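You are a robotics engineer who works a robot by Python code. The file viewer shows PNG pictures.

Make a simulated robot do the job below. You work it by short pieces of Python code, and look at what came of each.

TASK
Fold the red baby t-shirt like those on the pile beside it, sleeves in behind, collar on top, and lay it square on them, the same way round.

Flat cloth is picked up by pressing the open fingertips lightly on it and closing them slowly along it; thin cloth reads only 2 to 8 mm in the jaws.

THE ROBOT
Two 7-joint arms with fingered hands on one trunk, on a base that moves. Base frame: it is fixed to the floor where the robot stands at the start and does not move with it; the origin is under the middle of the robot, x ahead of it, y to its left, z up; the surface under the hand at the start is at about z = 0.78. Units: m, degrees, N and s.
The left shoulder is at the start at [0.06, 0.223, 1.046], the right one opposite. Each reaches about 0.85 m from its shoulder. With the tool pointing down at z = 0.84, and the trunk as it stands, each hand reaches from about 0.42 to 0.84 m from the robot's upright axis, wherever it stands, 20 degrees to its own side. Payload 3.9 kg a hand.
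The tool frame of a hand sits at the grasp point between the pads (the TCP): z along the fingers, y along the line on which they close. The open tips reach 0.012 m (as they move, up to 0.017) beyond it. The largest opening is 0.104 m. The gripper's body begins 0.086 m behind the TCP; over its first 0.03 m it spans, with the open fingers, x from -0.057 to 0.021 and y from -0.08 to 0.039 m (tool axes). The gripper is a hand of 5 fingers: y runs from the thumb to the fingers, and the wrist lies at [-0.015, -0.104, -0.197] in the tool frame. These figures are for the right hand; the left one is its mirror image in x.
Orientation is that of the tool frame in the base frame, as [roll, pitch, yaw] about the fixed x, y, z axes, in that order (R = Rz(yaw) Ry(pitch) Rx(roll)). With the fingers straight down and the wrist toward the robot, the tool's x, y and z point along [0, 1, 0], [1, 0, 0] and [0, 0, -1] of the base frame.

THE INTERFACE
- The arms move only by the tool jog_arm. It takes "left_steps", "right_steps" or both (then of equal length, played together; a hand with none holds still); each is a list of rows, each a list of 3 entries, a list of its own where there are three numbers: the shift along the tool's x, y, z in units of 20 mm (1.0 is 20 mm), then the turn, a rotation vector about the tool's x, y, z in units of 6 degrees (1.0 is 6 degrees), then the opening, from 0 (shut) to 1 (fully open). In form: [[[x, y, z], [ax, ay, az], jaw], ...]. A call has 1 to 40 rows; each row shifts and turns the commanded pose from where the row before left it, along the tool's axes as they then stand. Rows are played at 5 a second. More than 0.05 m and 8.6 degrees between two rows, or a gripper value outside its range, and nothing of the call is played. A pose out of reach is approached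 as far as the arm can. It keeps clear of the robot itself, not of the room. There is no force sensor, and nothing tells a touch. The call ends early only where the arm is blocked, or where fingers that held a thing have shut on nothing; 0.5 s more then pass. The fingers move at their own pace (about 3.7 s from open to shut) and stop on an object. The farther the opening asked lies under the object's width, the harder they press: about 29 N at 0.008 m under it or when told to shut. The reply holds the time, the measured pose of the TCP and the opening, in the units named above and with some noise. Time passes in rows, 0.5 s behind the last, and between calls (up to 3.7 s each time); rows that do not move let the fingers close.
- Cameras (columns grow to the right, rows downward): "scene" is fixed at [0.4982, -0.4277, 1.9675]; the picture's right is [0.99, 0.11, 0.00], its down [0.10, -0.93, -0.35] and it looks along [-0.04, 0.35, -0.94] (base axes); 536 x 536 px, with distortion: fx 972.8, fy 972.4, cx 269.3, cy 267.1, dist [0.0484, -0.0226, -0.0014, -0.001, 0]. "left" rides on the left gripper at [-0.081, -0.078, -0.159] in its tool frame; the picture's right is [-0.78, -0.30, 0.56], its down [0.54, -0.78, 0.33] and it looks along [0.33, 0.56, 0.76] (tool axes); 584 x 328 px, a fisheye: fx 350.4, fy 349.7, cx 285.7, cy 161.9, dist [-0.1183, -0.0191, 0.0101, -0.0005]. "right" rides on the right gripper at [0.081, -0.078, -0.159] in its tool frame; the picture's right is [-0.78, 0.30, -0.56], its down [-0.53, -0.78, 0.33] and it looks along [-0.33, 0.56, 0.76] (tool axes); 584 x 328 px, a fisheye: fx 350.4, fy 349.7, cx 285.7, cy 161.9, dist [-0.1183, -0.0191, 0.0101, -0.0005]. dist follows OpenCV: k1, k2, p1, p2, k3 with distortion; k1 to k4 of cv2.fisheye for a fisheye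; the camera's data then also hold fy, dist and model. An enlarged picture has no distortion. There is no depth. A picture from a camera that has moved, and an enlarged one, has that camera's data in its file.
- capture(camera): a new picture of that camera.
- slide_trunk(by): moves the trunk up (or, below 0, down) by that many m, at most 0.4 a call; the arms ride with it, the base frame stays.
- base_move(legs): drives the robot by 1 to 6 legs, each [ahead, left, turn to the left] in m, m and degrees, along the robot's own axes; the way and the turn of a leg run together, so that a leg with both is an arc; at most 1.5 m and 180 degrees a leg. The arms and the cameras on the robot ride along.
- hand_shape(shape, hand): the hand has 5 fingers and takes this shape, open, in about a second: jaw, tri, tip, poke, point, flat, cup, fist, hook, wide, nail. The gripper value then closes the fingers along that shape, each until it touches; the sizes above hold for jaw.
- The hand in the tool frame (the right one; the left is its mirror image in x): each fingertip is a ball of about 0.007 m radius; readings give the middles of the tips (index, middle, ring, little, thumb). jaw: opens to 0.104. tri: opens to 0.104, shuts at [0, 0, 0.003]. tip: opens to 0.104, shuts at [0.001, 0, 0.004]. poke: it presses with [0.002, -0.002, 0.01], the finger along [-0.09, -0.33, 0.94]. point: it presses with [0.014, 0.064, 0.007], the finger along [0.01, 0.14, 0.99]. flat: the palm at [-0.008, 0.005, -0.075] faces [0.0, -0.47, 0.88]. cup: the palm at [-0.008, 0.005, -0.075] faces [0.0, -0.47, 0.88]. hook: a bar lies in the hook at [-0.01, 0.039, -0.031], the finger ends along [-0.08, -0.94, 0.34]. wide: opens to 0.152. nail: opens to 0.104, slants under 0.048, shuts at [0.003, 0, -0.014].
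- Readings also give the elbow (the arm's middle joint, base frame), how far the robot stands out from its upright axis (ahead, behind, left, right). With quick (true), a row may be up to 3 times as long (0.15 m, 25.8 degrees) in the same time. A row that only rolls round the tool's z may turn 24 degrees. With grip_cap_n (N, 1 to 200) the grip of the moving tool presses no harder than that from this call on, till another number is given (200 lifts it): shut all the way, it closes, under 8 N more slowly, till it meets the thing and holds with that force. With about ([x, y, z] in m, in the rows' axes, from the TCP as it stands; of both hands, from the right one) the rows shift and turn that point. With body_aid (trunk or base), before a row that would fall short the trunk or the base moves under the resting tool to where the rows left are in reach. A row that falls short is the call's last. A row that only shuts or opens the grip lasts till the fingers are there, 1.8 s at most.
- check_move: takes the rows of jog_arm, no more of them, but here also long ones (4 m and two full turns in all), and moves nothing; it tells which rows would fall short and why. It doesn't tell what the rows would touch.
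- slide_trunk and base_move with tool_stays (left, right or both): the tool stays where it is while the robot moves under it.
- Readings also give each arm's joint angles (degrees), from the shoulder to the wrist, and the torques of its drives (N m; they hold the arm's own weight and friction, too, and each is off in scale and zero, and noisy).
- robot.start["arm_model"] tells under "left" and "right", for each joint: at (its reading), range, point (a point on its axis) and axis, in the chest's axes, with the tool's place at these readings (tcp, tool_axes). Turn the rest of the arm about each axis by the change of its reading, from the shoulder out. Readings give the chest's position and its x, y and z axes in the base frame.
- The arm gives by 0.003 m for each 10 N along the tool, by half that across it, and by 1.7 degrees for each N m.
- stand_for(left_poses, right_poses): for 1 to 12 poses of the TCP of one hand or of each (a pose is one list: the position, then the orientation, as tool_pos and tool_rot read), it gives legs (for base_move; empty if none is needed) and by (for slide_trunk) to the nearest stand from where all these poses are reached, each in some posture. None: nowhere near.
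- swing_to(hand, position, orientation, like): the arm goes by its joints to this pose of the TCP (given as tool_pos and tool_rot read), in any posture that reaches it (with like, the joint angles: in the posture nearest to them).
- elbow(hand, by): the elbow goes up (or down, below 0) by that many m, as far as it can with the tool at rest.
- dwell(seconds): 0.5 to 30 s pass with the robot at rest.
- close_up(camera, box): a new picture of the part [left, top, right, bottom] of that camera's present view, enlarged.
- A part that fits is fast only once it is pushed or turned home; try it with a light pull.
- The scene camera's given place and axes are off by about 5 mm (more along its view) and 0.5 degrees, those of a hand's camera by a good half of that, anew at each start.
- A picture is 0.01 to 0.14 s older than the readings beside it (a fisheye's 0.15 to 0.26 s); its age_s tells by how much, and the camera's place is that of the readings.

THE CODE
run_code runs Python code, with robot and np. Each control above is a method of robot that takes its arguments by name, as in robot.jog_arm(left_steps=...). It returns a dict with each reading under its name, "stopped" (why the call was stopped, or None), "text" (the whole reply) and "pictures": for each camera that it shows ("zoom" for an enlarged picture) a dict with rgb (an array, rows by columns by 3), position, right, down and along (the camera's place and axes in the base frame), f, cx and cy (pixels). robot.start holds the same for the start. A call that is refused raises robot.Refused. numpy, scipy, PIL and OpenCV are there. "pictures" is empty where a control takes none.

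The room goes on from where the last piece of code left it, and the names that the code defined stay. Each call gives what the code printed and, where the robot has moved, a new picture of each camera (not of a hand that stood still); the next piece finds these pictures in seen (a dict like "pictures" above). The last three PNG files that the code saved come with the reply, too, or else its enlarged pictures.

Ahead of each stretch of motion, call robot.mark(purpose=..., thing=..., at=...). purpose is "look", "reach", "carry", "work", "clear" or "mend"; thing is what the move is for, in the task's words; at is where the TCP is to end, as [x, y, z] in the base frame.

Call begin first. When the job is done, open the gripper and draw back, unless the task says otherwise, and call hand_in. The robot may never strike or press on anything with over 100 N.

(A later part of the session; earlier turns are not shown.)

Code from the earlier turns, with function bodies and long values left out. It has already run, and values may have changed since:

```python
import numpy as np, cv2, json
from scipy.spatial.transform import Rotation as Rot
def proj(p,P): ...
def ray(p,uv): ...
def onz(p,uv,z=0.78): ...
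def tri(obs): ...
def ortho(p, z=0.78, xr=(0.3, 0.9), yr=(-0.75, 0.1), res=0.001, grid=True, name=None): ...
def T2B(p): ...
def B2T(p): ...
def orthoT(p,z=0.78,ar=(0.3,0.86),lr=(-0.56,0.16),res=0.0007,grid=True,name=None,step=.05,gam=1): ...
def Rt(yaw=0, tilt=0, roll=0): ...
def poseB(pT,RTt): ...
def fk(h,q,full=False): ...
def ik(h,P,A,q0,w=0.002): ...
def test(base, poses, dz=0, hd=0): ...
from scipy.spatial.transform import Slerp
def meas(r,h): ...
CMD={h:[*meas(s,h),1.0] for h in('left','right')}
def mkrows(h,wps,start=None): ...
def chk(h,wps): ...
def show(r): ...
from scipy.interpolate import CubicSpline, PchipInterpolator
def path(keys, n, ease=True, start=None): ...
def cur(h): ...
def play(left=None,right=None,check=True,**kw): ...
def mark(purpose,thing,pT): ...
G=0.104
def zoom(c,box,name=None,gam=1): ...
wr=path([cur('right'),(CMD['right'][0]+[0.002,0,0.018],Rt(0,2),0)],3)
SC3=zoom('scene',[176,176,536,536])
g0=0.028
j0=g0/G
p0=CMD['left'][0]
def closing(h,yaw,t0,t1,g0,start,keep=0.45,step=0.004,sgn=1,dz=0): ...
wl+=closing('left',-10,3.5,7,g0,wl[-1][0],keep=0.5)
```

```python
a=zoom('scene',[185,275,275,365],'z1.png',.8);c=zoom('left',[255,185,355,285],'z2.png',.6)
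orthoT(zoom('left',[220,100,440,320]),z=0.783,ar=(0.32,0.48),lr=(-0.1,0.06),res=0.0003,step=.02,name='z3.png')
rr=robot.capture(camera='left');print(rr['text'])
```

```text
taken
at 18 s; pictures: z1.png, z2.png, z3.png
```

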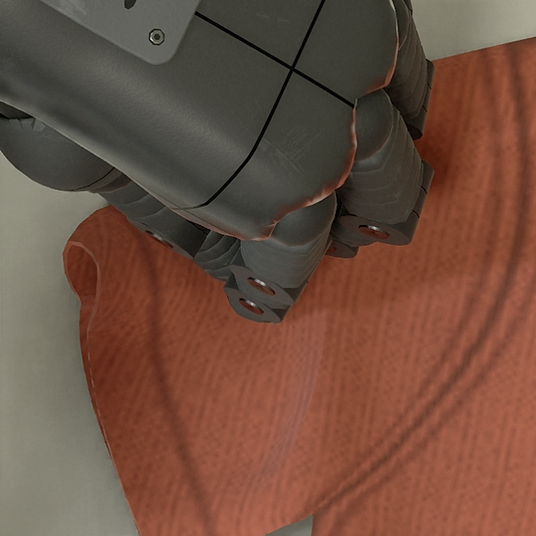

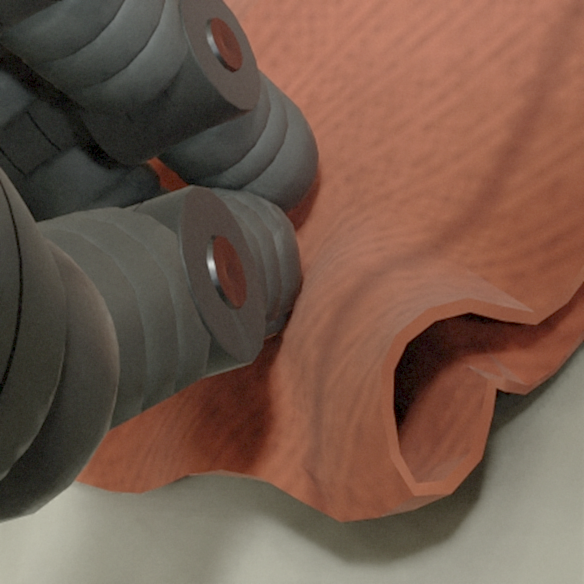

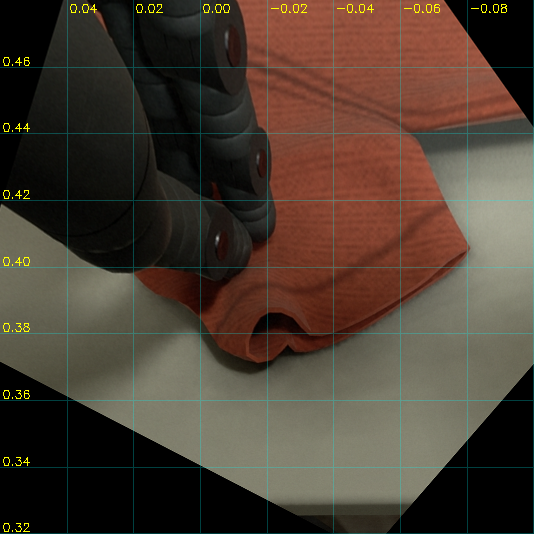

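```python
wl=path([cur('left'),(CMD['left'][0]+[0.002,0,0.022],Rt(-10,4),0)],4)
mark('work','fold the near side of the red t-shirt in',wl[-1][0])
r=play(wl,None)
ZL3=zoom('left',[220,150,360,290],'z1.png',.8)
```

```text
left T [ 0.4072 -0.0105  0.8126] dcmd [-1.1  0.7  0.6] drot [-0.1  0.   0.1] gap 0.0 q [76.4, 41.0, -76.4, 139.9, 35.5, -95.9, 78.9] elb [0.3  0.32 0.95]
   tips [[-0.0073, 0.0054, 0.0054], [0.0109, 0.0008, 0.003], [0.0275, 0.0036, 0.0008], [0.0434, 0.006, -0.012], [0.0, -0.001, 0.0021]] tq [11.07, 1.61, 7.05, 2.18, -0.96, -0.01, -0.14]
right T [ 0.4682 -0.2427  0.8098] dcmd [-0.2  0.3  0.9] drot [ 0.3 -0.  -0. ] gap 0.0007 q [87.6, 48.1, -85.0, 129.7, -137.7, 85.7, -98.1] elb [ 0.29 -0.55  1.  ]
   tips [[0.008, 0.0089, 0.0045], [-0.0103, 0.0075, 0.0041], [-0.0272, 0.0029, 0.0003], [-0.0427, 0.0037, -0.0121], [-0.0001, 0.0, 0.0007]] tq [12.04, 1.39, 6.49, 0.71, -0.89, -0.19, 0.03]
t 18.9 stopped None base [-0.0103, -0.101, -6.7] chest [0.0109, -0.1027, 1.0518]
at 19 s; pictures: scene, left, z1.png
```

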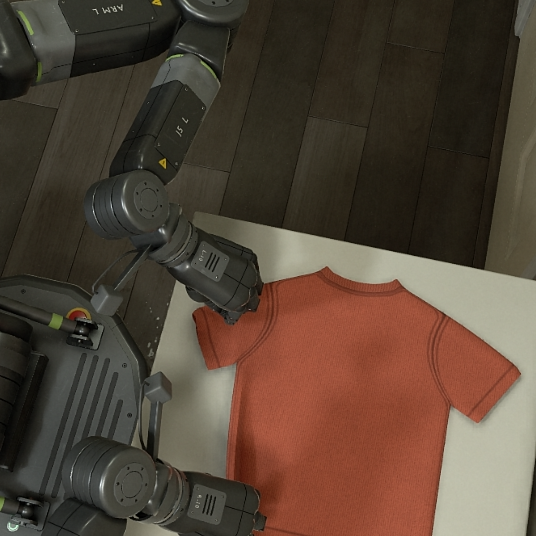

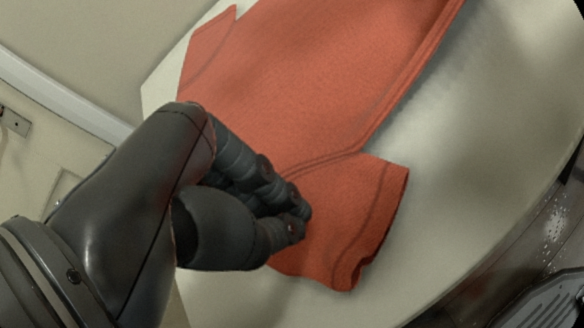

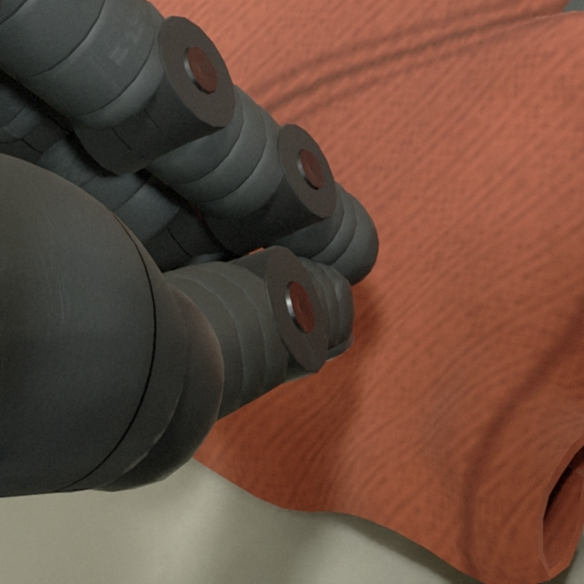

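```python
g0=0.042;j0=g0/G
wl=path([cur('left'),([0.391,-0.016,0.812],Rt(-60,1.5),j0)],9)
wl=[(p,R,j0) for p,R,j in wl]
mark('mend','near sleeve of the red t-shirt',wl[-1][0])
r=play(wl,None)
ZL3=zoom('left',[180,110,400,328],'z1.png',.8)
orthoT(ZL3,z=0.783,ar=(0.32,0.48),lr=(-0.1,0.06),res=0.0003,step=.02,name='z2.png')
```

```text
left T [ 0.391  -0.0155  0.8126] dcmd [-0.   0.5  0.6] drot [-0.2 -0.2 -0.1] gap 0.0436 q [81.6, 54.3, -77.9, 132.5, 67.8, -57.9, 19.7] elb [0.26 0.38 0.98]
   tips [[-0.0056, 0.029, 0.0037], [0.0102, 0.0285, 0.004], [0.0268, 0.0275, 0.0001], [0.0427, 0.0305, -0.0121], [0.0002, -0.0287, 0.0026]] tq [10.43, 2.0, 7.95, 1.47, -0.22, 0.61, -0.13]
right T [ 0.4682 -0.2425  0.8097] dcmd [-0.3  0.5  0.8] drot [ 0.3 -0.  -0. ] gap 0.0007 q [87.5, 48.1, -85.0, 129.6, -137.7, 85.6, -98.1] elb [ 0.29 -0.55  1.  ]
   tips [[0.008, 0.0089, 0.0045], [-0.0103, 0.0075, 0.0041], [-0.0272, 0.0029, 0.0003], [-0.0427, 0.0037, -0.0121], [-0.0001, 0.0, 0.0007]] tq [12.71, 1.3, 6.49, 1.0, -0.85, -0.17, 0.04]
t 21.3 stopped None base [-0.0103, -0.101, -6.7] chest [0.0107, -0.1024, 1.0522]
at 21 s; pictures: scene, left, z1.png, z2.png
```

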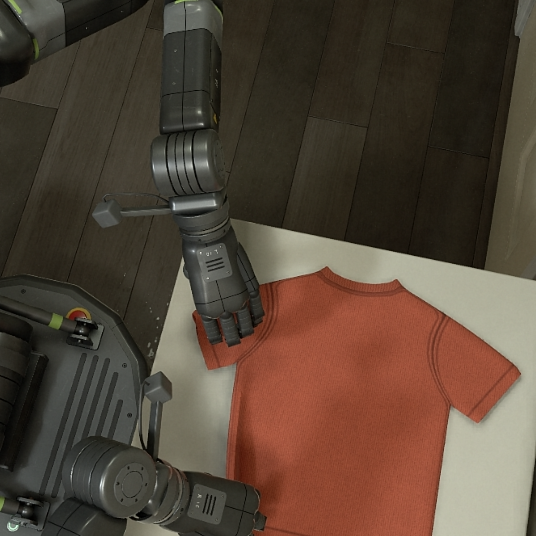

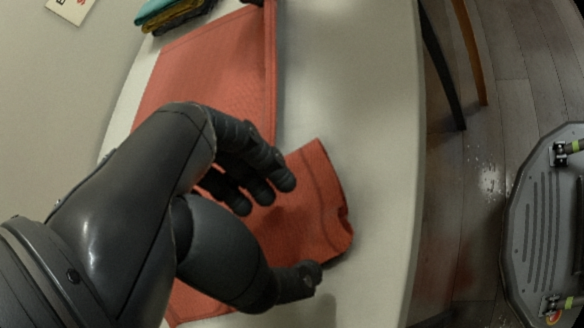

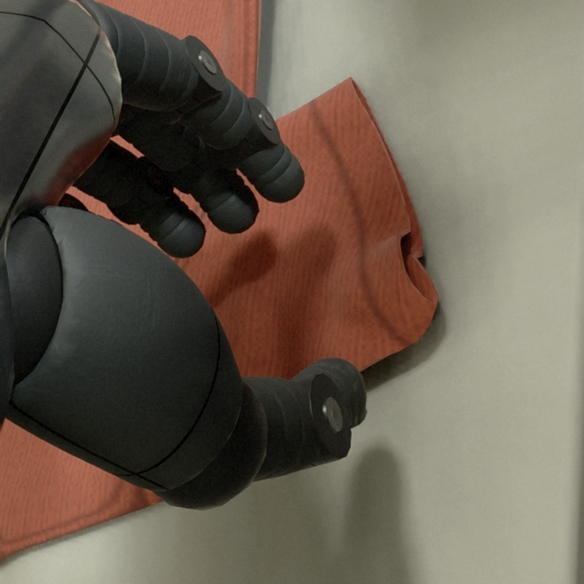

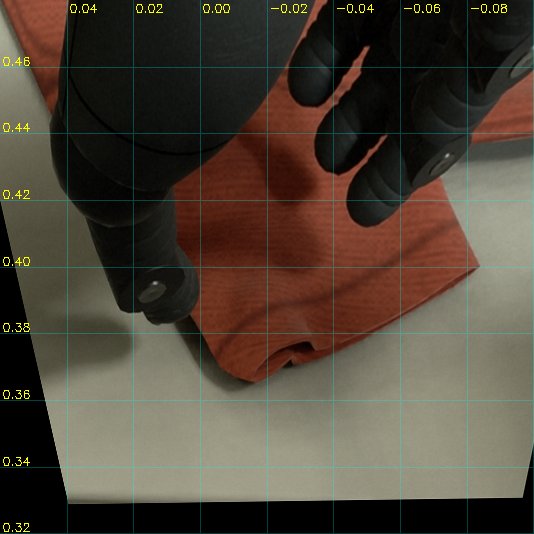

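```python
wl=path([cur('left'),([0.3925,-0.0155,0.7908],Rt(-60,2.2),j0)],4)
mark('mend','near sleeve of the red t-shirt',wl[-1][0])
w2=closing('left',-60,2.2,4.5,g0,wl[-1][0],keep=0.15,step=0.0035)
r=play(wl+w2[:6],None)
ZL3=zoom('left',[220,150,360,290],'z1.png',.8)
```

```text
left T [ 0.393  -0.0168  0.7919] dcmd [-1.   1.5  1.1] drot [ 0.3  0.2 -0. ] gap 0.0145 q [78.2, 54.6, -79.0, 131.7, 63.7, -54.7, 19.3] elb [0.25 0.38 0.97]
   tips [[-0.0058, 0.0115, 0.0031], [0.0112, 0.0132, 0.0035], [0.0275, 0.0093, 0.0], [0.0425, 0.0117, -0.0122], [0.0005, -0.0104, 0.0008]] tq [9.76, 1.78, 7.17, 2.11, -0.23, 0.24, -0.13]
right T [ 0.4682 -0.2425  0.8097] dcmd [-0.3  0.5  0.8] drot [ 0.3 -0.  -0. ] gap 0.0007 q [87.5, 48.1, -85.0, 129.6, -137.7, 85.6, -98.1] elb [ 0.29 -0.55  1.  ]
   tips [[0.008, 0.0089, 0.0045], [-0.0103, 0.0075, 0.0041], [-0.0272, 0.0029, 0.0003], [-0.0427, 0.0037, -0.0121], [-0.0001, 0.0, 0.0007]] tq [12.33, 1.34, 6.52, 0.87, -0.91, -0.09, 0.03]
t 23.8 stopped None base [-0.0103, -0.101, -6.7] chest [0.0107, -0.1024, 1.0523]
at 24 s; pictures: scene, left, z1.png
```

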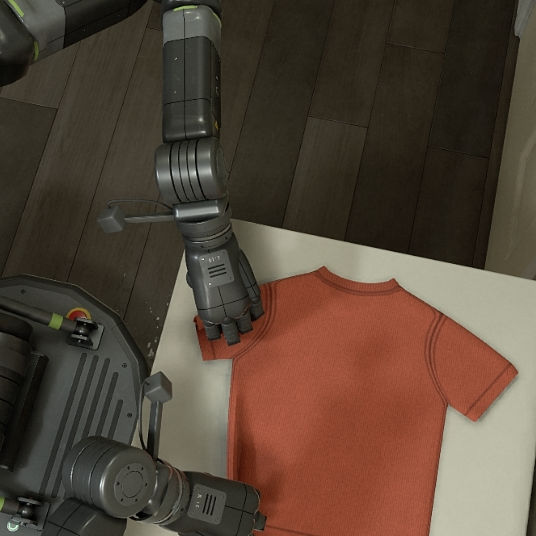

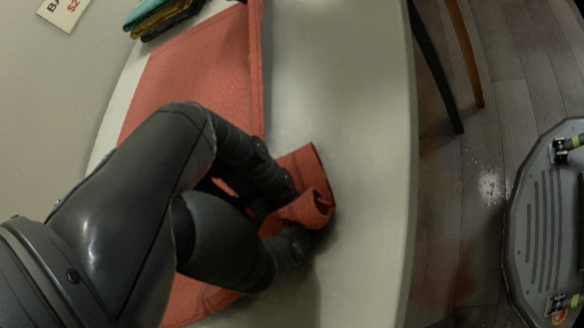

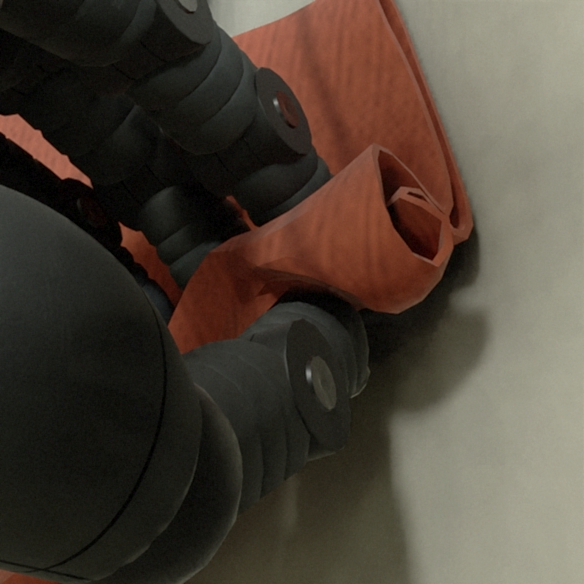

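```python
p0=CMD['left'][0].copy()
wl=[(p0,Rt(-60,3.5),0.012/G),(p0,Rt(-60,3.5),0.006/G),(p0,Rt(-60,3.5),0),(p0,Rt(-60,3.5),0)]
wl+=path([(p0,Rt(-60,3.5),0),([0.399,-0.010,0.825],Rt(-60,2),0)],4)
mark('work','fold the near side of the red t-shirt in',wl[-1][0])
r=play(wl,None)
ZL3=zoom('left',[220,150,360,290],'z1.png',.8)
SC3=zoom('scene',[176,176,536,536]);orthoT(SC3,z=0.782,name='z2.png',lr=(-0.3,0.16))
```

```text
left T [ 0.3983 -0.0089  0.8258] dcmd [-0.7  1.1  0.8] drot [-0. -0. -0.] gap 0.0015 q [82.8, 55.2, -76.1, 131.5, 71.5, -58.5, 17.3] elb [0.26 0.38 0.99]
   tips [[-0.008, 0.01, 0.0053], [0.0111, 0.0065, 0.0032], [0.0271, 0.0027, 0.0007], [0.0427, 0.0041, -0.0118], [-0.0005, -0.0011, -0.0001]] tq [11.06, 1.44, 7.95, 1.15, -0.24, 0.27, -0.14]
right T [ 0.4682 -0.2423  0.8098] dcmd [-0.3  0.7  0.9] drot [ 0.3 -0.  -0. ] gap 0.0007 q [87.5, 48.1, -85.0, 129.6, -137.7, 85.6, -98.1] elb [ 0.29 -0.55  1.  ]
   tips [[0.008, 0.0089, 0.0045], [-0.0103, 0.0075, 0.0041], [-0.0272, 0.0029, 0.0003], [-0.0427, 0.0037, -0.0121], [-0.0001, 0.0, 0.0007]] tq [12.11, 1.54, 6.51, 0.56, -0.93, -0.04, 0.0]
t 26.2 stopped None base [-0.0103, -0.101, -6.7] chest [0.0107, -0.1024, 1.0523]
at 26 s; pictures: scene, left, z1.png, z2.png
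```

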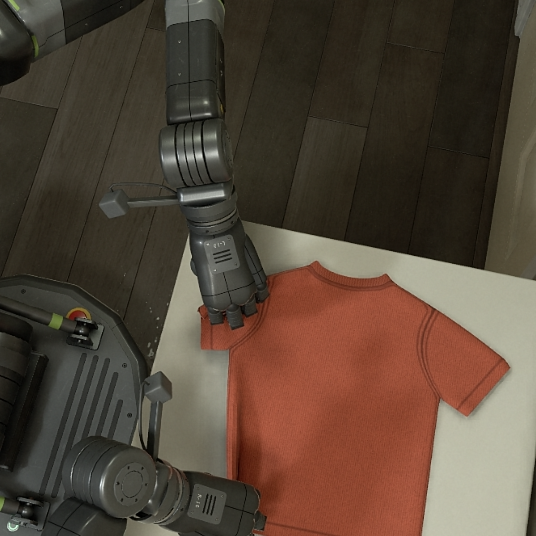

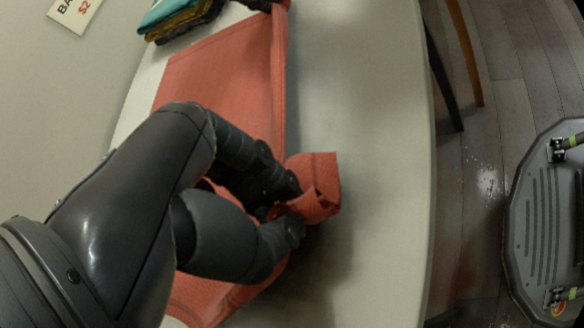

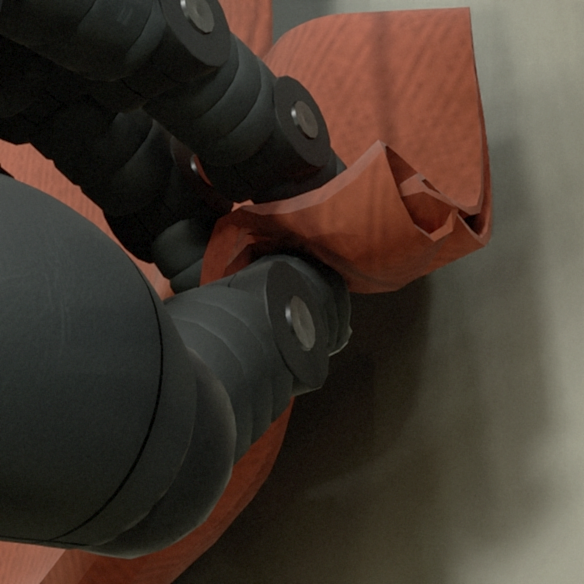

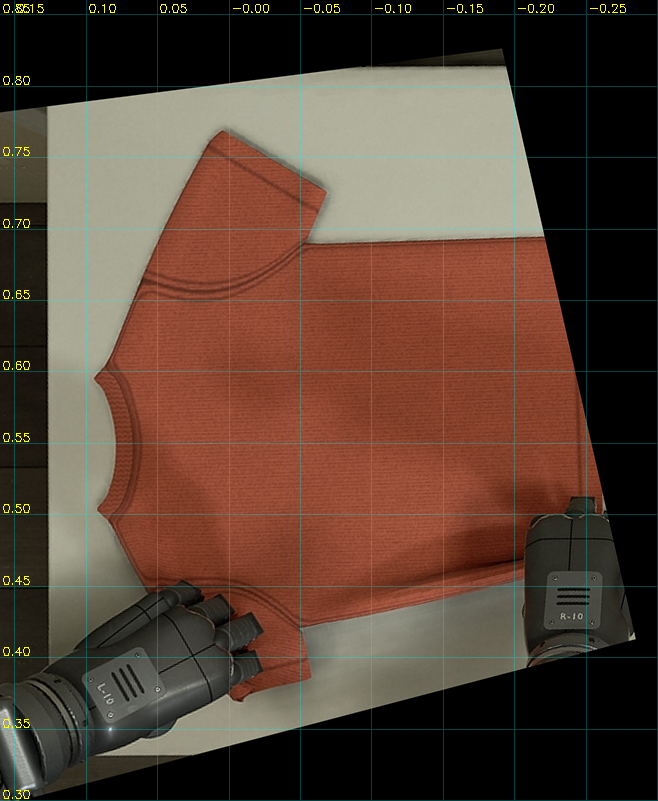

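```python
def RL(th): return Rot.from_euler('y',th,degrees=True).as_matrix()
kl=[cur('left'),([0.425,-0.008,0.855],RL(10)@Rt(-60),0),([0.479,-0.006,0.872],RL(27)@Rt(-60),0),([0.53,-0.004,0.860],RL(43)@Rt(-60),0),([0.562,-0.003,0.830],RL(55)@Rt(-60),0)]
kr=[cur('right'),([0.476,-0.243,0.814],Rt(1,-8),0),([0.488,-0.2425,0.816],Rt(1,-20),0),([0.501,-0.242,0.812],Rt(2,-33),0),([0.511,-0.242,0.804],Rt(2,-42),0)]
def pathk(keys,n):
    # equal time between keys (keeps two hands in step)
    P=np.array([k[0] for k in keys],float);J=np.array([k[2] for k in keys],float);u=np.linspace(0,1,len(keys))
    t=np.arange(1,n+1)/n;t=np.clip(0.5*t+0.25*(1-np.cos(np.pi*t)),0,1)
    f=PchipInterpolator(u,P);sl=Slerp(u,Rot.from_matrix([k[1] for k in keys]))
    return [(f(x),sl(x).as_matrix(),float(np.interp(x,u,J))) for x in t]
wl=pathk(kl,14);wr=pathk(kr,14)
mark('work','fold the near side of the red t-shirt in',wl[-1][0])
r=play(wl,wr)
if r:
    SC3=zoom('scene',[176,176,536,536],'z1.png');ZL3=zoom('left',[150,60,420,328],'z2.png',.8);ZR3=zoom('right',[140,80,380,320],'z3.png',.8)
```

```text
CHECK: left hand would fall short: row 14 (row 14: the arm is stretched; short by 0.009 m and 2.0 degrees; the last pose is in reach with the trunk moved by -0.15 m; with body_aid the robot looks for a place from which the rows are in reach)
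left fingertips at the last pose, as now bent (base frame): [[0.551, -0.079, 0.828], [0.562, -0.069, 0.818], [0.572, -0.058, 0.809], [0.591, -0.054, 0.805], [0.556, -0.067, 0.832]]
right fingertips at the last pose, as now bent (base frame): [[0.483, -0.292, 0.795], [0.482, -0.31, 0.796], [0.478, -0.327, 0.803], [0.487, -0.343, 0.81], [0.479, -0.3, 0.804]]
at 26 s; pictures: scene
```

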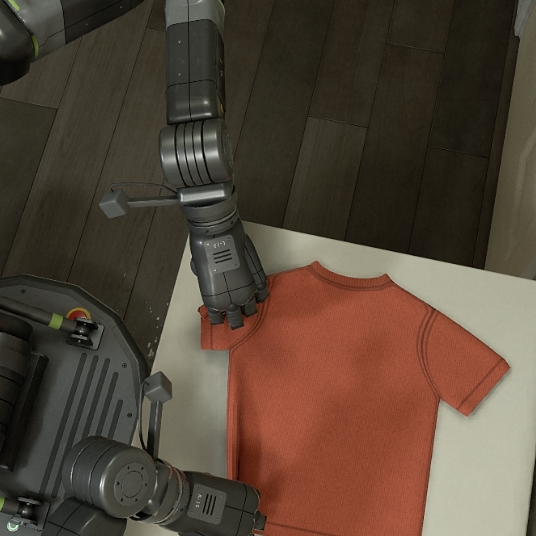

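```python
kl=[cur('left'),([0.425,-0.008,0.855],RL(8)@Rt(-60),0),([0.479,-0.006,0.872],RL(21)@Rt(-60),0),([0.53,-0.004,0.860],RL(34)@Rt(-60),0),([0.562,-0.003,0.826],RL(43)@Rt(-60),0)]
wl=pathk(kl,14);wr=pathk(kr,14)
mark('work','fold the near side of the red t-shirt in',wl[-1][0])
r=play(wl,wr)
if r:
    SC3=zoom('scene',[176,176,536,536],'z1.png');ZL3=zoom('left',[150,60,420,328],'z2.png',.8);ZR3=zoom('right',[140,80,380,320],'z3.png',.8)
```

```text
left T [ 0.5614 -0.0023  0.8262] dcmd [-0.6  0.7  0.2] drot [ 0.3  0.1 -0.2] gap 0.0 q [90.8, 15.9, -74.8, 39.8, 112.0, -96.7, -22.7] elb [0.38 0.19 1.  ]
   tips [[-0.0058, 0.0109, 0.0051], [0.0124, 0.0065, 0.0046], [0.0269, 0.001, 0.0004], [0.043, 0.0022, -0.0112], [-0.0006, -0.0009, 0.0007]] tq [19.7, 1.35, 6.09, 1.83, 0.31, -0.33, -0.15]
right T [ 0.5112 -0.2416  0.8046] dcmd [0.2 0.4 0.6] drot [ 0.1 -0.2 -0.1] gap 0.0006 q [92.0, 30.3, -81.2, 80.5, -94.1, 96.6, -132.1] elb [ 0.35 -0.47  1.01]
   tips [[0.0058, 0.0098, 0.0043], [-0.0109, 0.0095, 0.0037], [-0.0272, 0.0029, 0.0003], [-0.0427, 0.0037, -0.0121], [-0.0001, 0.0, 0.0007]] tq [16.6, 1.24, 6.75, 0.35, -0.07, 0.33, -0.09]
t 29.7 stopped None base [-0.0103, -0.101, -6.7] chest [0.0126, -0.103, 1.0519]
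at 31 s; pictures: scene, right, left, z1.png, z2.png, z3.png
```

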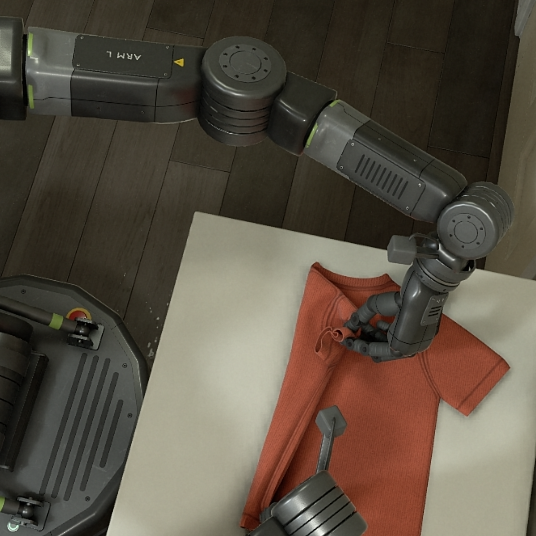

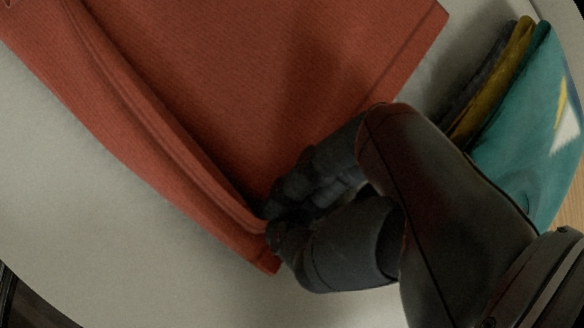

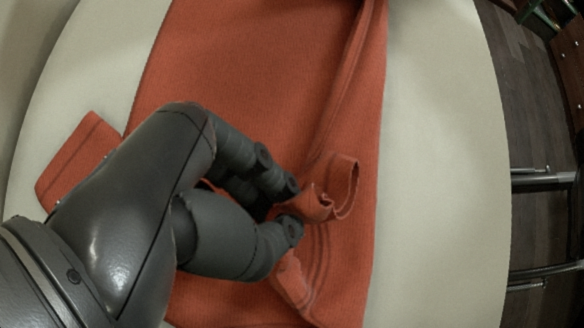

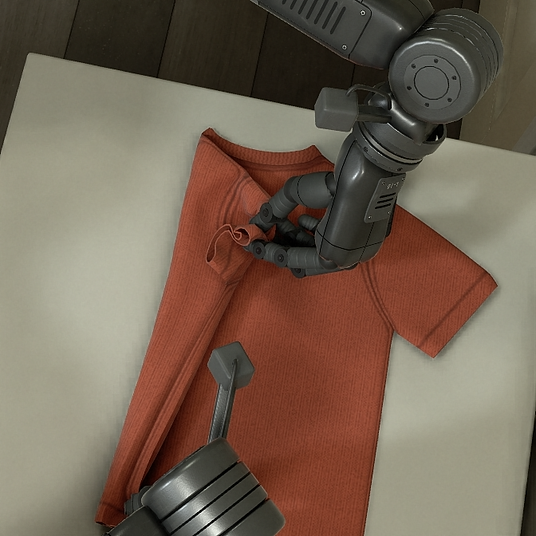

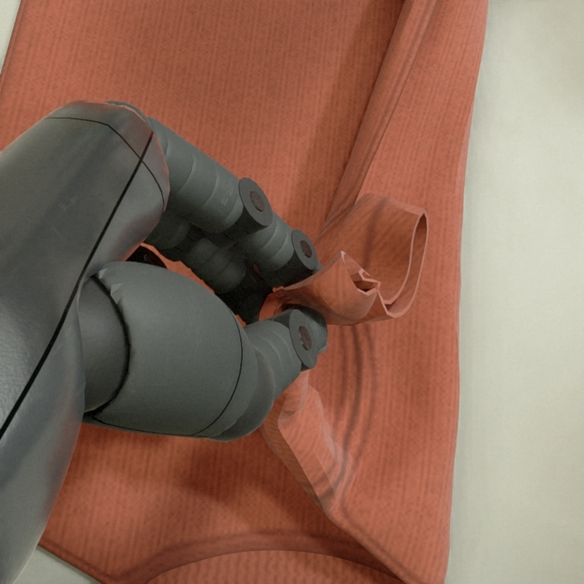

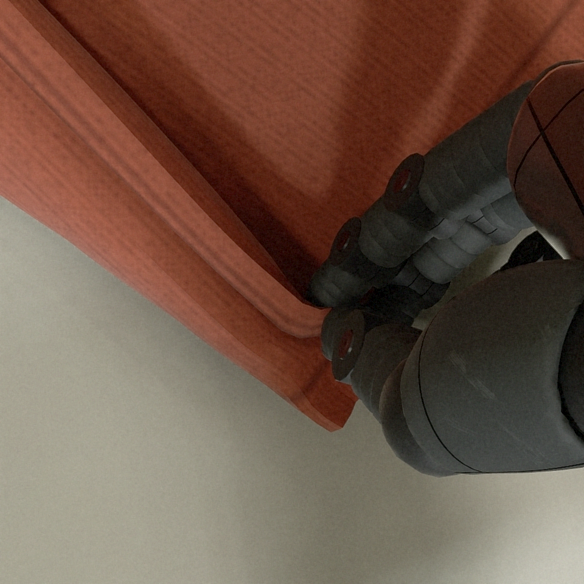

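```python
P4=dict(seen)
orthoT(SC3,z=0.787,name='z1.png',lr=(-0.3,0.16),ar=(0.42,0.82),res=0.0005,step=.02)
orthoT(zoom('right',[0,0,460,328]),z=0.787,name='z2.png',lr=(-0.32,0.0),ar=(0.42,0.74),res=0.0005,step=.02)
zoom('scene',[280,250,400,370],'z3.png',.8);
```

```text
at 36 s; pictures: z1.png, z2.png, z3.png
```

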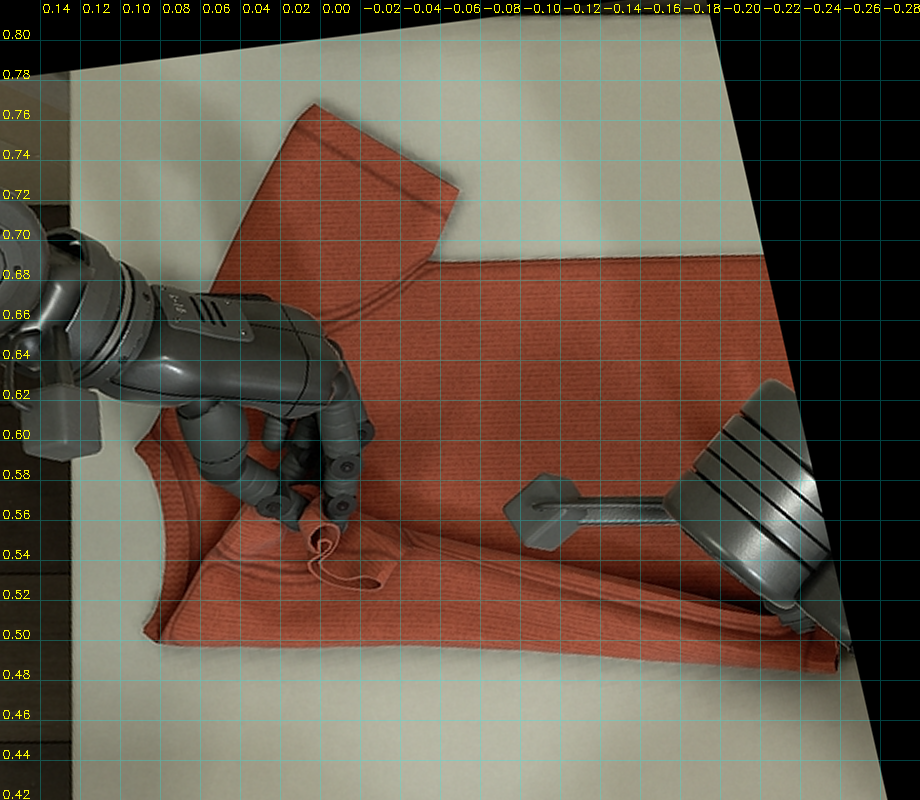

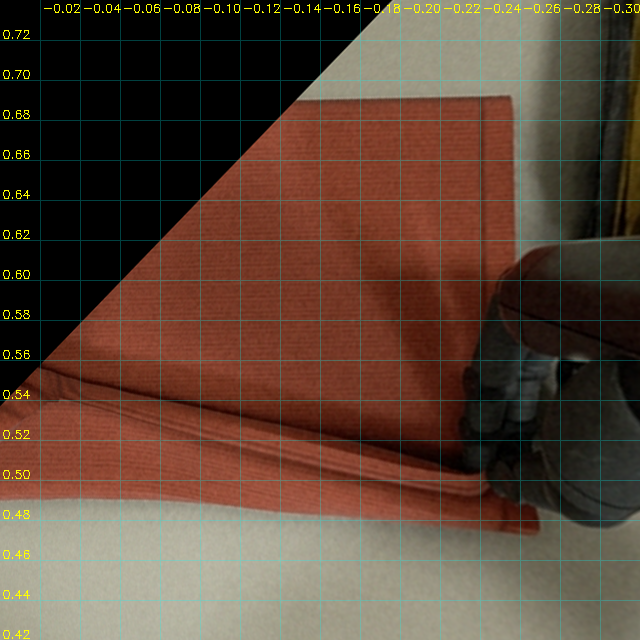

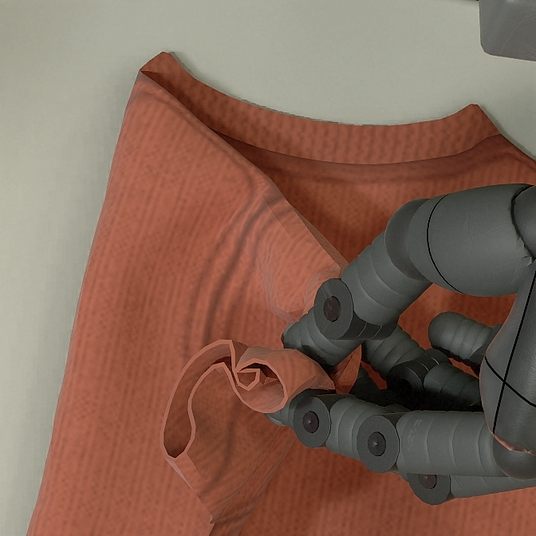

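```python
wl=pathk([cur('left'),([0.535,-0.003,0.838],RL(52)@Rt(-60),0),([0.510,-0.002,0.840],RL(66)@Rt(-60),0)],7)
mark('work','fold the near side of the red t-shirt in',wl[-1][0])
r=play(wl,None)
if r:
    SC3=zoom('scene',[176,176,536,536]);orthoT(SC3,z=0.787,name='z1.png',lr=(-0.3,0.16),ar=(0.42,0.82),res=0.0005,step=.02);ZL3=zoom('left',[150,60,420,328],'z2.png',.8)
```

```text
left T [ 0.5096 -0.0012  0.8401] dcmd [-0.4  0.8  0.1] drot [ 0.2 -0.   0. ] gap 0.0 q [87.4, 12.4, -72.8, 32.1, 118.9, -112.3, -13.6] elb [0.38 0.17 0.98]
   tips [[-0.0058, 0.0109, 0.0051], [0.0124, 0.0065, 0.0046], [0.0269, 0.001, 0.0004], [0.043, 0.0022, -0.0112], [0.0, 0.0005, -0.0006]] tq [19.53, 0.17, 5.34, 2.11, 0.63, -0.7, -0.19]
right T [ 0.5112 -0.2419  0.8044] dcmd [0.2 0.1 0.4] drot [ 0.1 -0.2 -0.1] gap 0.0006 q [91.9, 30.3, -81.2, 80.5, -94.1, 96.5, -132.1] elb [ 0.35 -0.47  1.01]
   tips [[0.0058, 0.0098, 0.0043], [-0.0106, 0.0085, 0.0044], [-0.0272, 0.0029, 0.0003], [-0.0427, 0.0037, -0.0121], [-0.0001, 0.0, 0.0007]] tq [16.95, 0.7, 6.48, 0.47, -0.16, 0.12, -0.03]
t 38.4 stopped None base [-0.0103, -0.101, -6.7] chest [0.0125, -0.1031, 1.0518]
at 40 s; pictures: scene, left, z1.png, z2.png
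```

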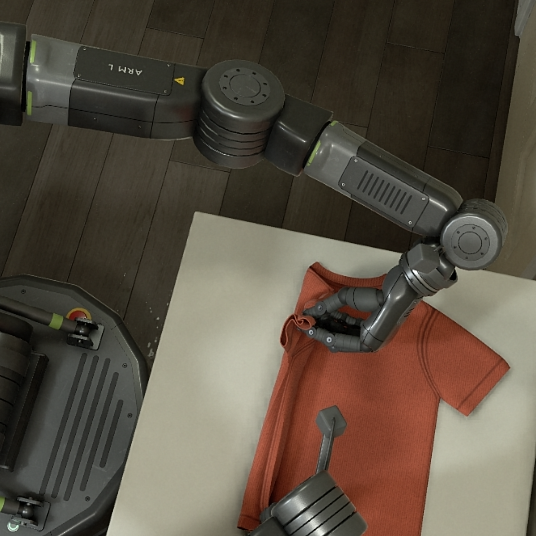

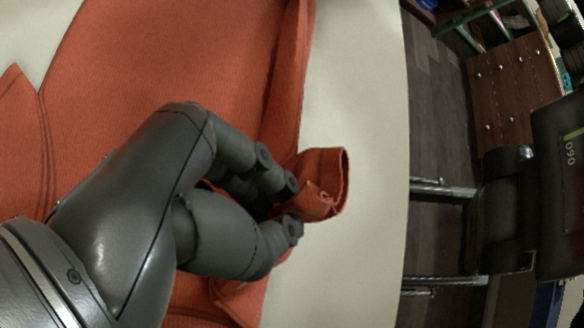

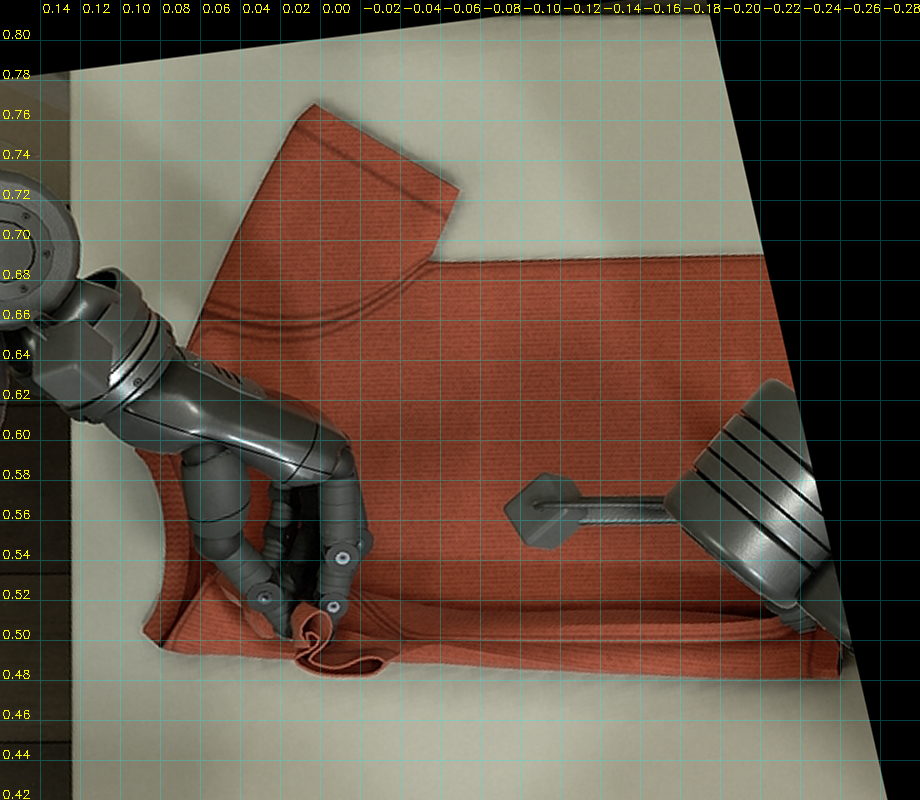

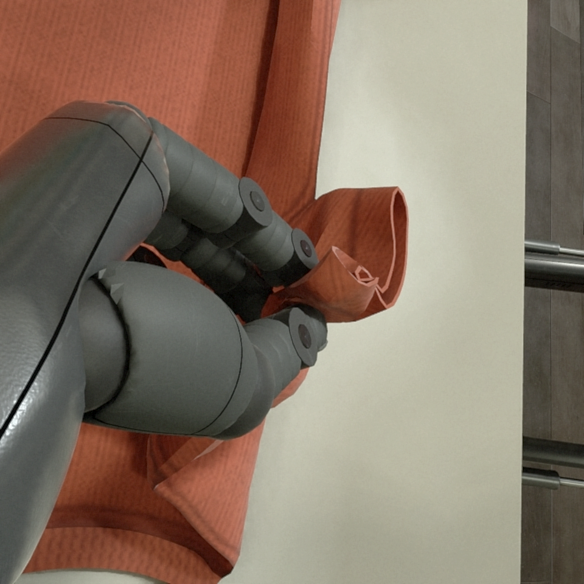

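```python
wl=pathk([cur('left'),([0.462,-0.006,0.842],RL(38)@Rt(-55),0),([0.408,-0.012,0.815],RL(8)@Rt(-42),0)],10)
mark('mend','near sleeve of the red t-shirt',wl[-1][0])
r=play(wl,None)
if r:
    SC3=zoom('scene',[176,176,536,536]);orthoT(SC3,z=0.785,name='z1.png',lr=(-0.3,0.16),ar=(0.38,0.8),res=0.0005,step=.02);ZL3=zoom('left',[150,60,420,328],'z2.png',.8)
```

```text
left T [ 0.4065 -0.0114  0.8158] dcmd [-1.5  0.6  0.8] drot [-0.2  0.3 -0.1] gap 0.0 q [86.5, 49.9, -79.6, 128.5, 68.6, -67.3, 39.5] elb [0.28 0.36 1.  ]
   tips [[-0.0066, 0.0117, 0.0059], [0.0116, 0.008, 0.0042], [0.0269, 0.001, 0.0004], [0.043, 0.0022, -0.0112], [0.0, 0.0005, -0.0006]] tq [11.02, 2.0, 8.05, 1.43, -0.26, -0.04, -0.23]
right T [ 0.5109 -0.2411  0.8045] dcmd [-0.1  0.9  0.5] drot [ 0.2 -0.1 -0.1] gap 0.0006 q [91.9, 30.2, -81.2, 80.3, -94.1, 96.6, -132.2] elb [ 0.35 -0.47  1.01]
   tips [[0.0058, 0.0098, 0.0043], [-0.0106, 0.0085, 0.0044], [-0.0272, 0.0029, 0.0003], [-0.0427, 0.0037, -0.0121], [-0.0001, 0.0, 0.0007]] tq [17.03, 0.97, 6.57, 0.06, -0.46, 0.16, -0.04]
t 42.6 stopped None base [-0.0104, -0.101, -6.7] chest [0.0117, -0.1024, 1.0516]
at 43 s; pictures: scene, left, z1.png, z2.png
```

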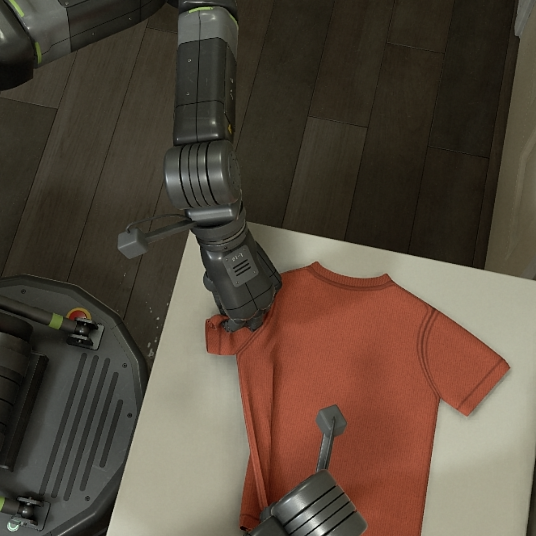

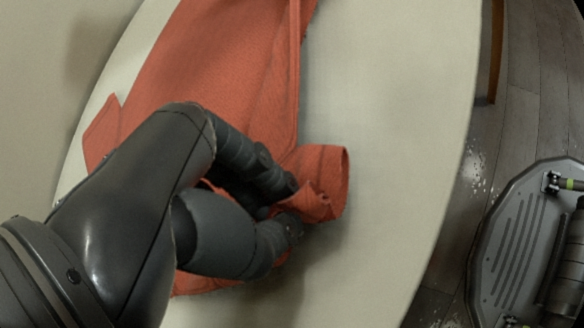

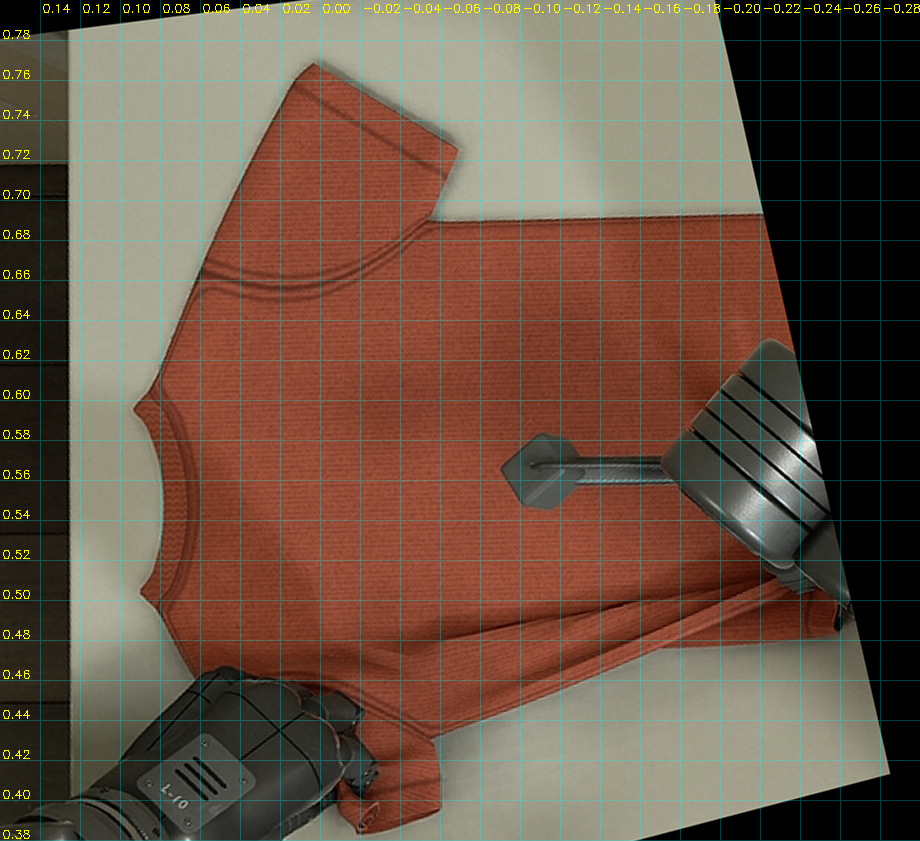

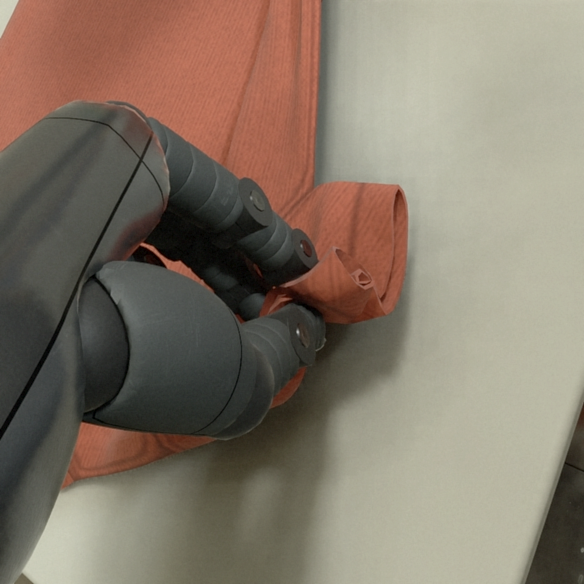

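```python
wl=pathk([cur('left'),([0.44,-0.017,0.838],Rt(-15,-5),0),([0.48,-0.017,0.846],Rt(12,-12),0),([0.52,-0.010,0.838],Rt(35,-22),0),([0.548,-0.002,0.818],Rt(50,-30),0)],16)
mark('work','fold the near side of the red t-shirt in',wl[-1][0])
r=play(wl,None)
if r:
    SC3=zoom('scene',[176,176,536,536]);orthoT(SC3,z=0.787,name='z1.png',lr=(-0.3,0.16),ar=(0.42,0.82),res=0.0005,step=.02);ZL3=zoom('left',[150,60,420,328],'z2.png',.8);zoom('scene',[270,250,400,380],'z3.png',.8)
```

```text
Traceback (most recent call last):
  File "code30", line 4, in <module>
    r=play(wl,None)
  File "code11", line 26, in play
    r=robot.jog_arm(**a,**kw)
Refused: row 7 steps farther than a row can; nothing moved
at 43 s; pictures: scene
```

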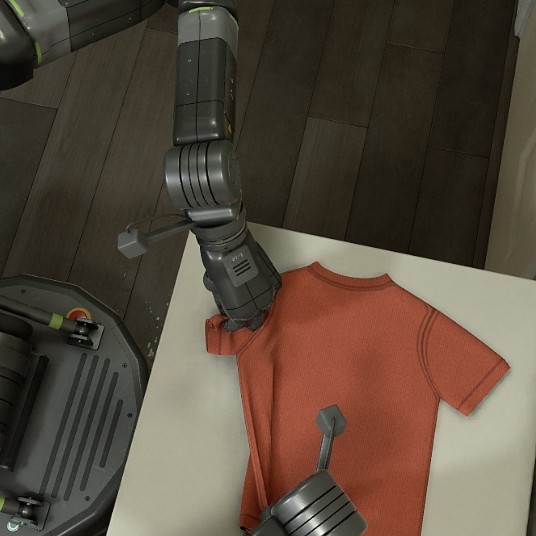

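```python
wl=pathk([cur('left'),([0.44,-0.017,0.838],Rt(-15,-5),0),([0.48,-0.017,0.846],Rt(12,-12),0),([0.52,-0.010,0.838],Rt(35,-22),0),([0.548,-0.002,0.818],Rt(50,-30),0)],19)
mark('work','fold the near side of the red t-shirt in',wl[-1][0])
r=play(wl,None)
if r:
    SC3=zoom('scene',[176,176,536,536]);orthoT(SC3,z=0.787,name='z1.png',lr=(-0.3,0.16),ar=(0.42,0.82),res=0.0005,step=.02);ZL3=zoom('left',[150,60,420,328],'z2.png',.8);zoom('scene',[270,250,400,380],'z3.png',.8)
```

```text
left T [ 0.5466 -0.001   0.8183] dcmd [-1.4  1.   0.3] drot [-0.   0.   0.1] gap 0.0 q [89.5, 27.1, -74.4, 86.1, 72.7, -101.9, 105.7] elb [0.36 0.25 1.  ]
   tips [[-0.0078, 0.0107, 0.0058], [0.0118, 0.0082, 0.0046], [0.0269, 0.001, 0.0004], [0.043, 0.0022, -0.0112], [0.0012, -0.0004, 0.0002]] tq [17.21, 0.46, 8.04, 1.6, -0.43, -0.45, -0.13]
right T [ 0.5112 -0.2417  0.8045] dcmd [0.2 0.3 0.5] drot [ 0.1 -0.2 -0.2] gap 0.0006 q [92.1, 30.3, -81.1, 80.6, -94.0, 96.7, -132.0] elb [ 0.35 -0.47  1.01]
   tips [[0.0058, 0.0098, 0.0043], [-0.0106, 0.0085, 0.0044], [-0.0272, 0.0029, 0.0003], [-0.0427, 0.0037, -0.0121], [-0.0001, 0.0, 0.0007]] tq [17.12, 0.44, 6.41, 0.35, -0.1, 0.12, -0.03]
t 47.5 stopped None base [-0.0103, -0.101, -6.7] chest [0.0127, -0.1029, 1.0508]
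at 48 s; pictures: scene, left, z1.png, z2.png, z3.png
```

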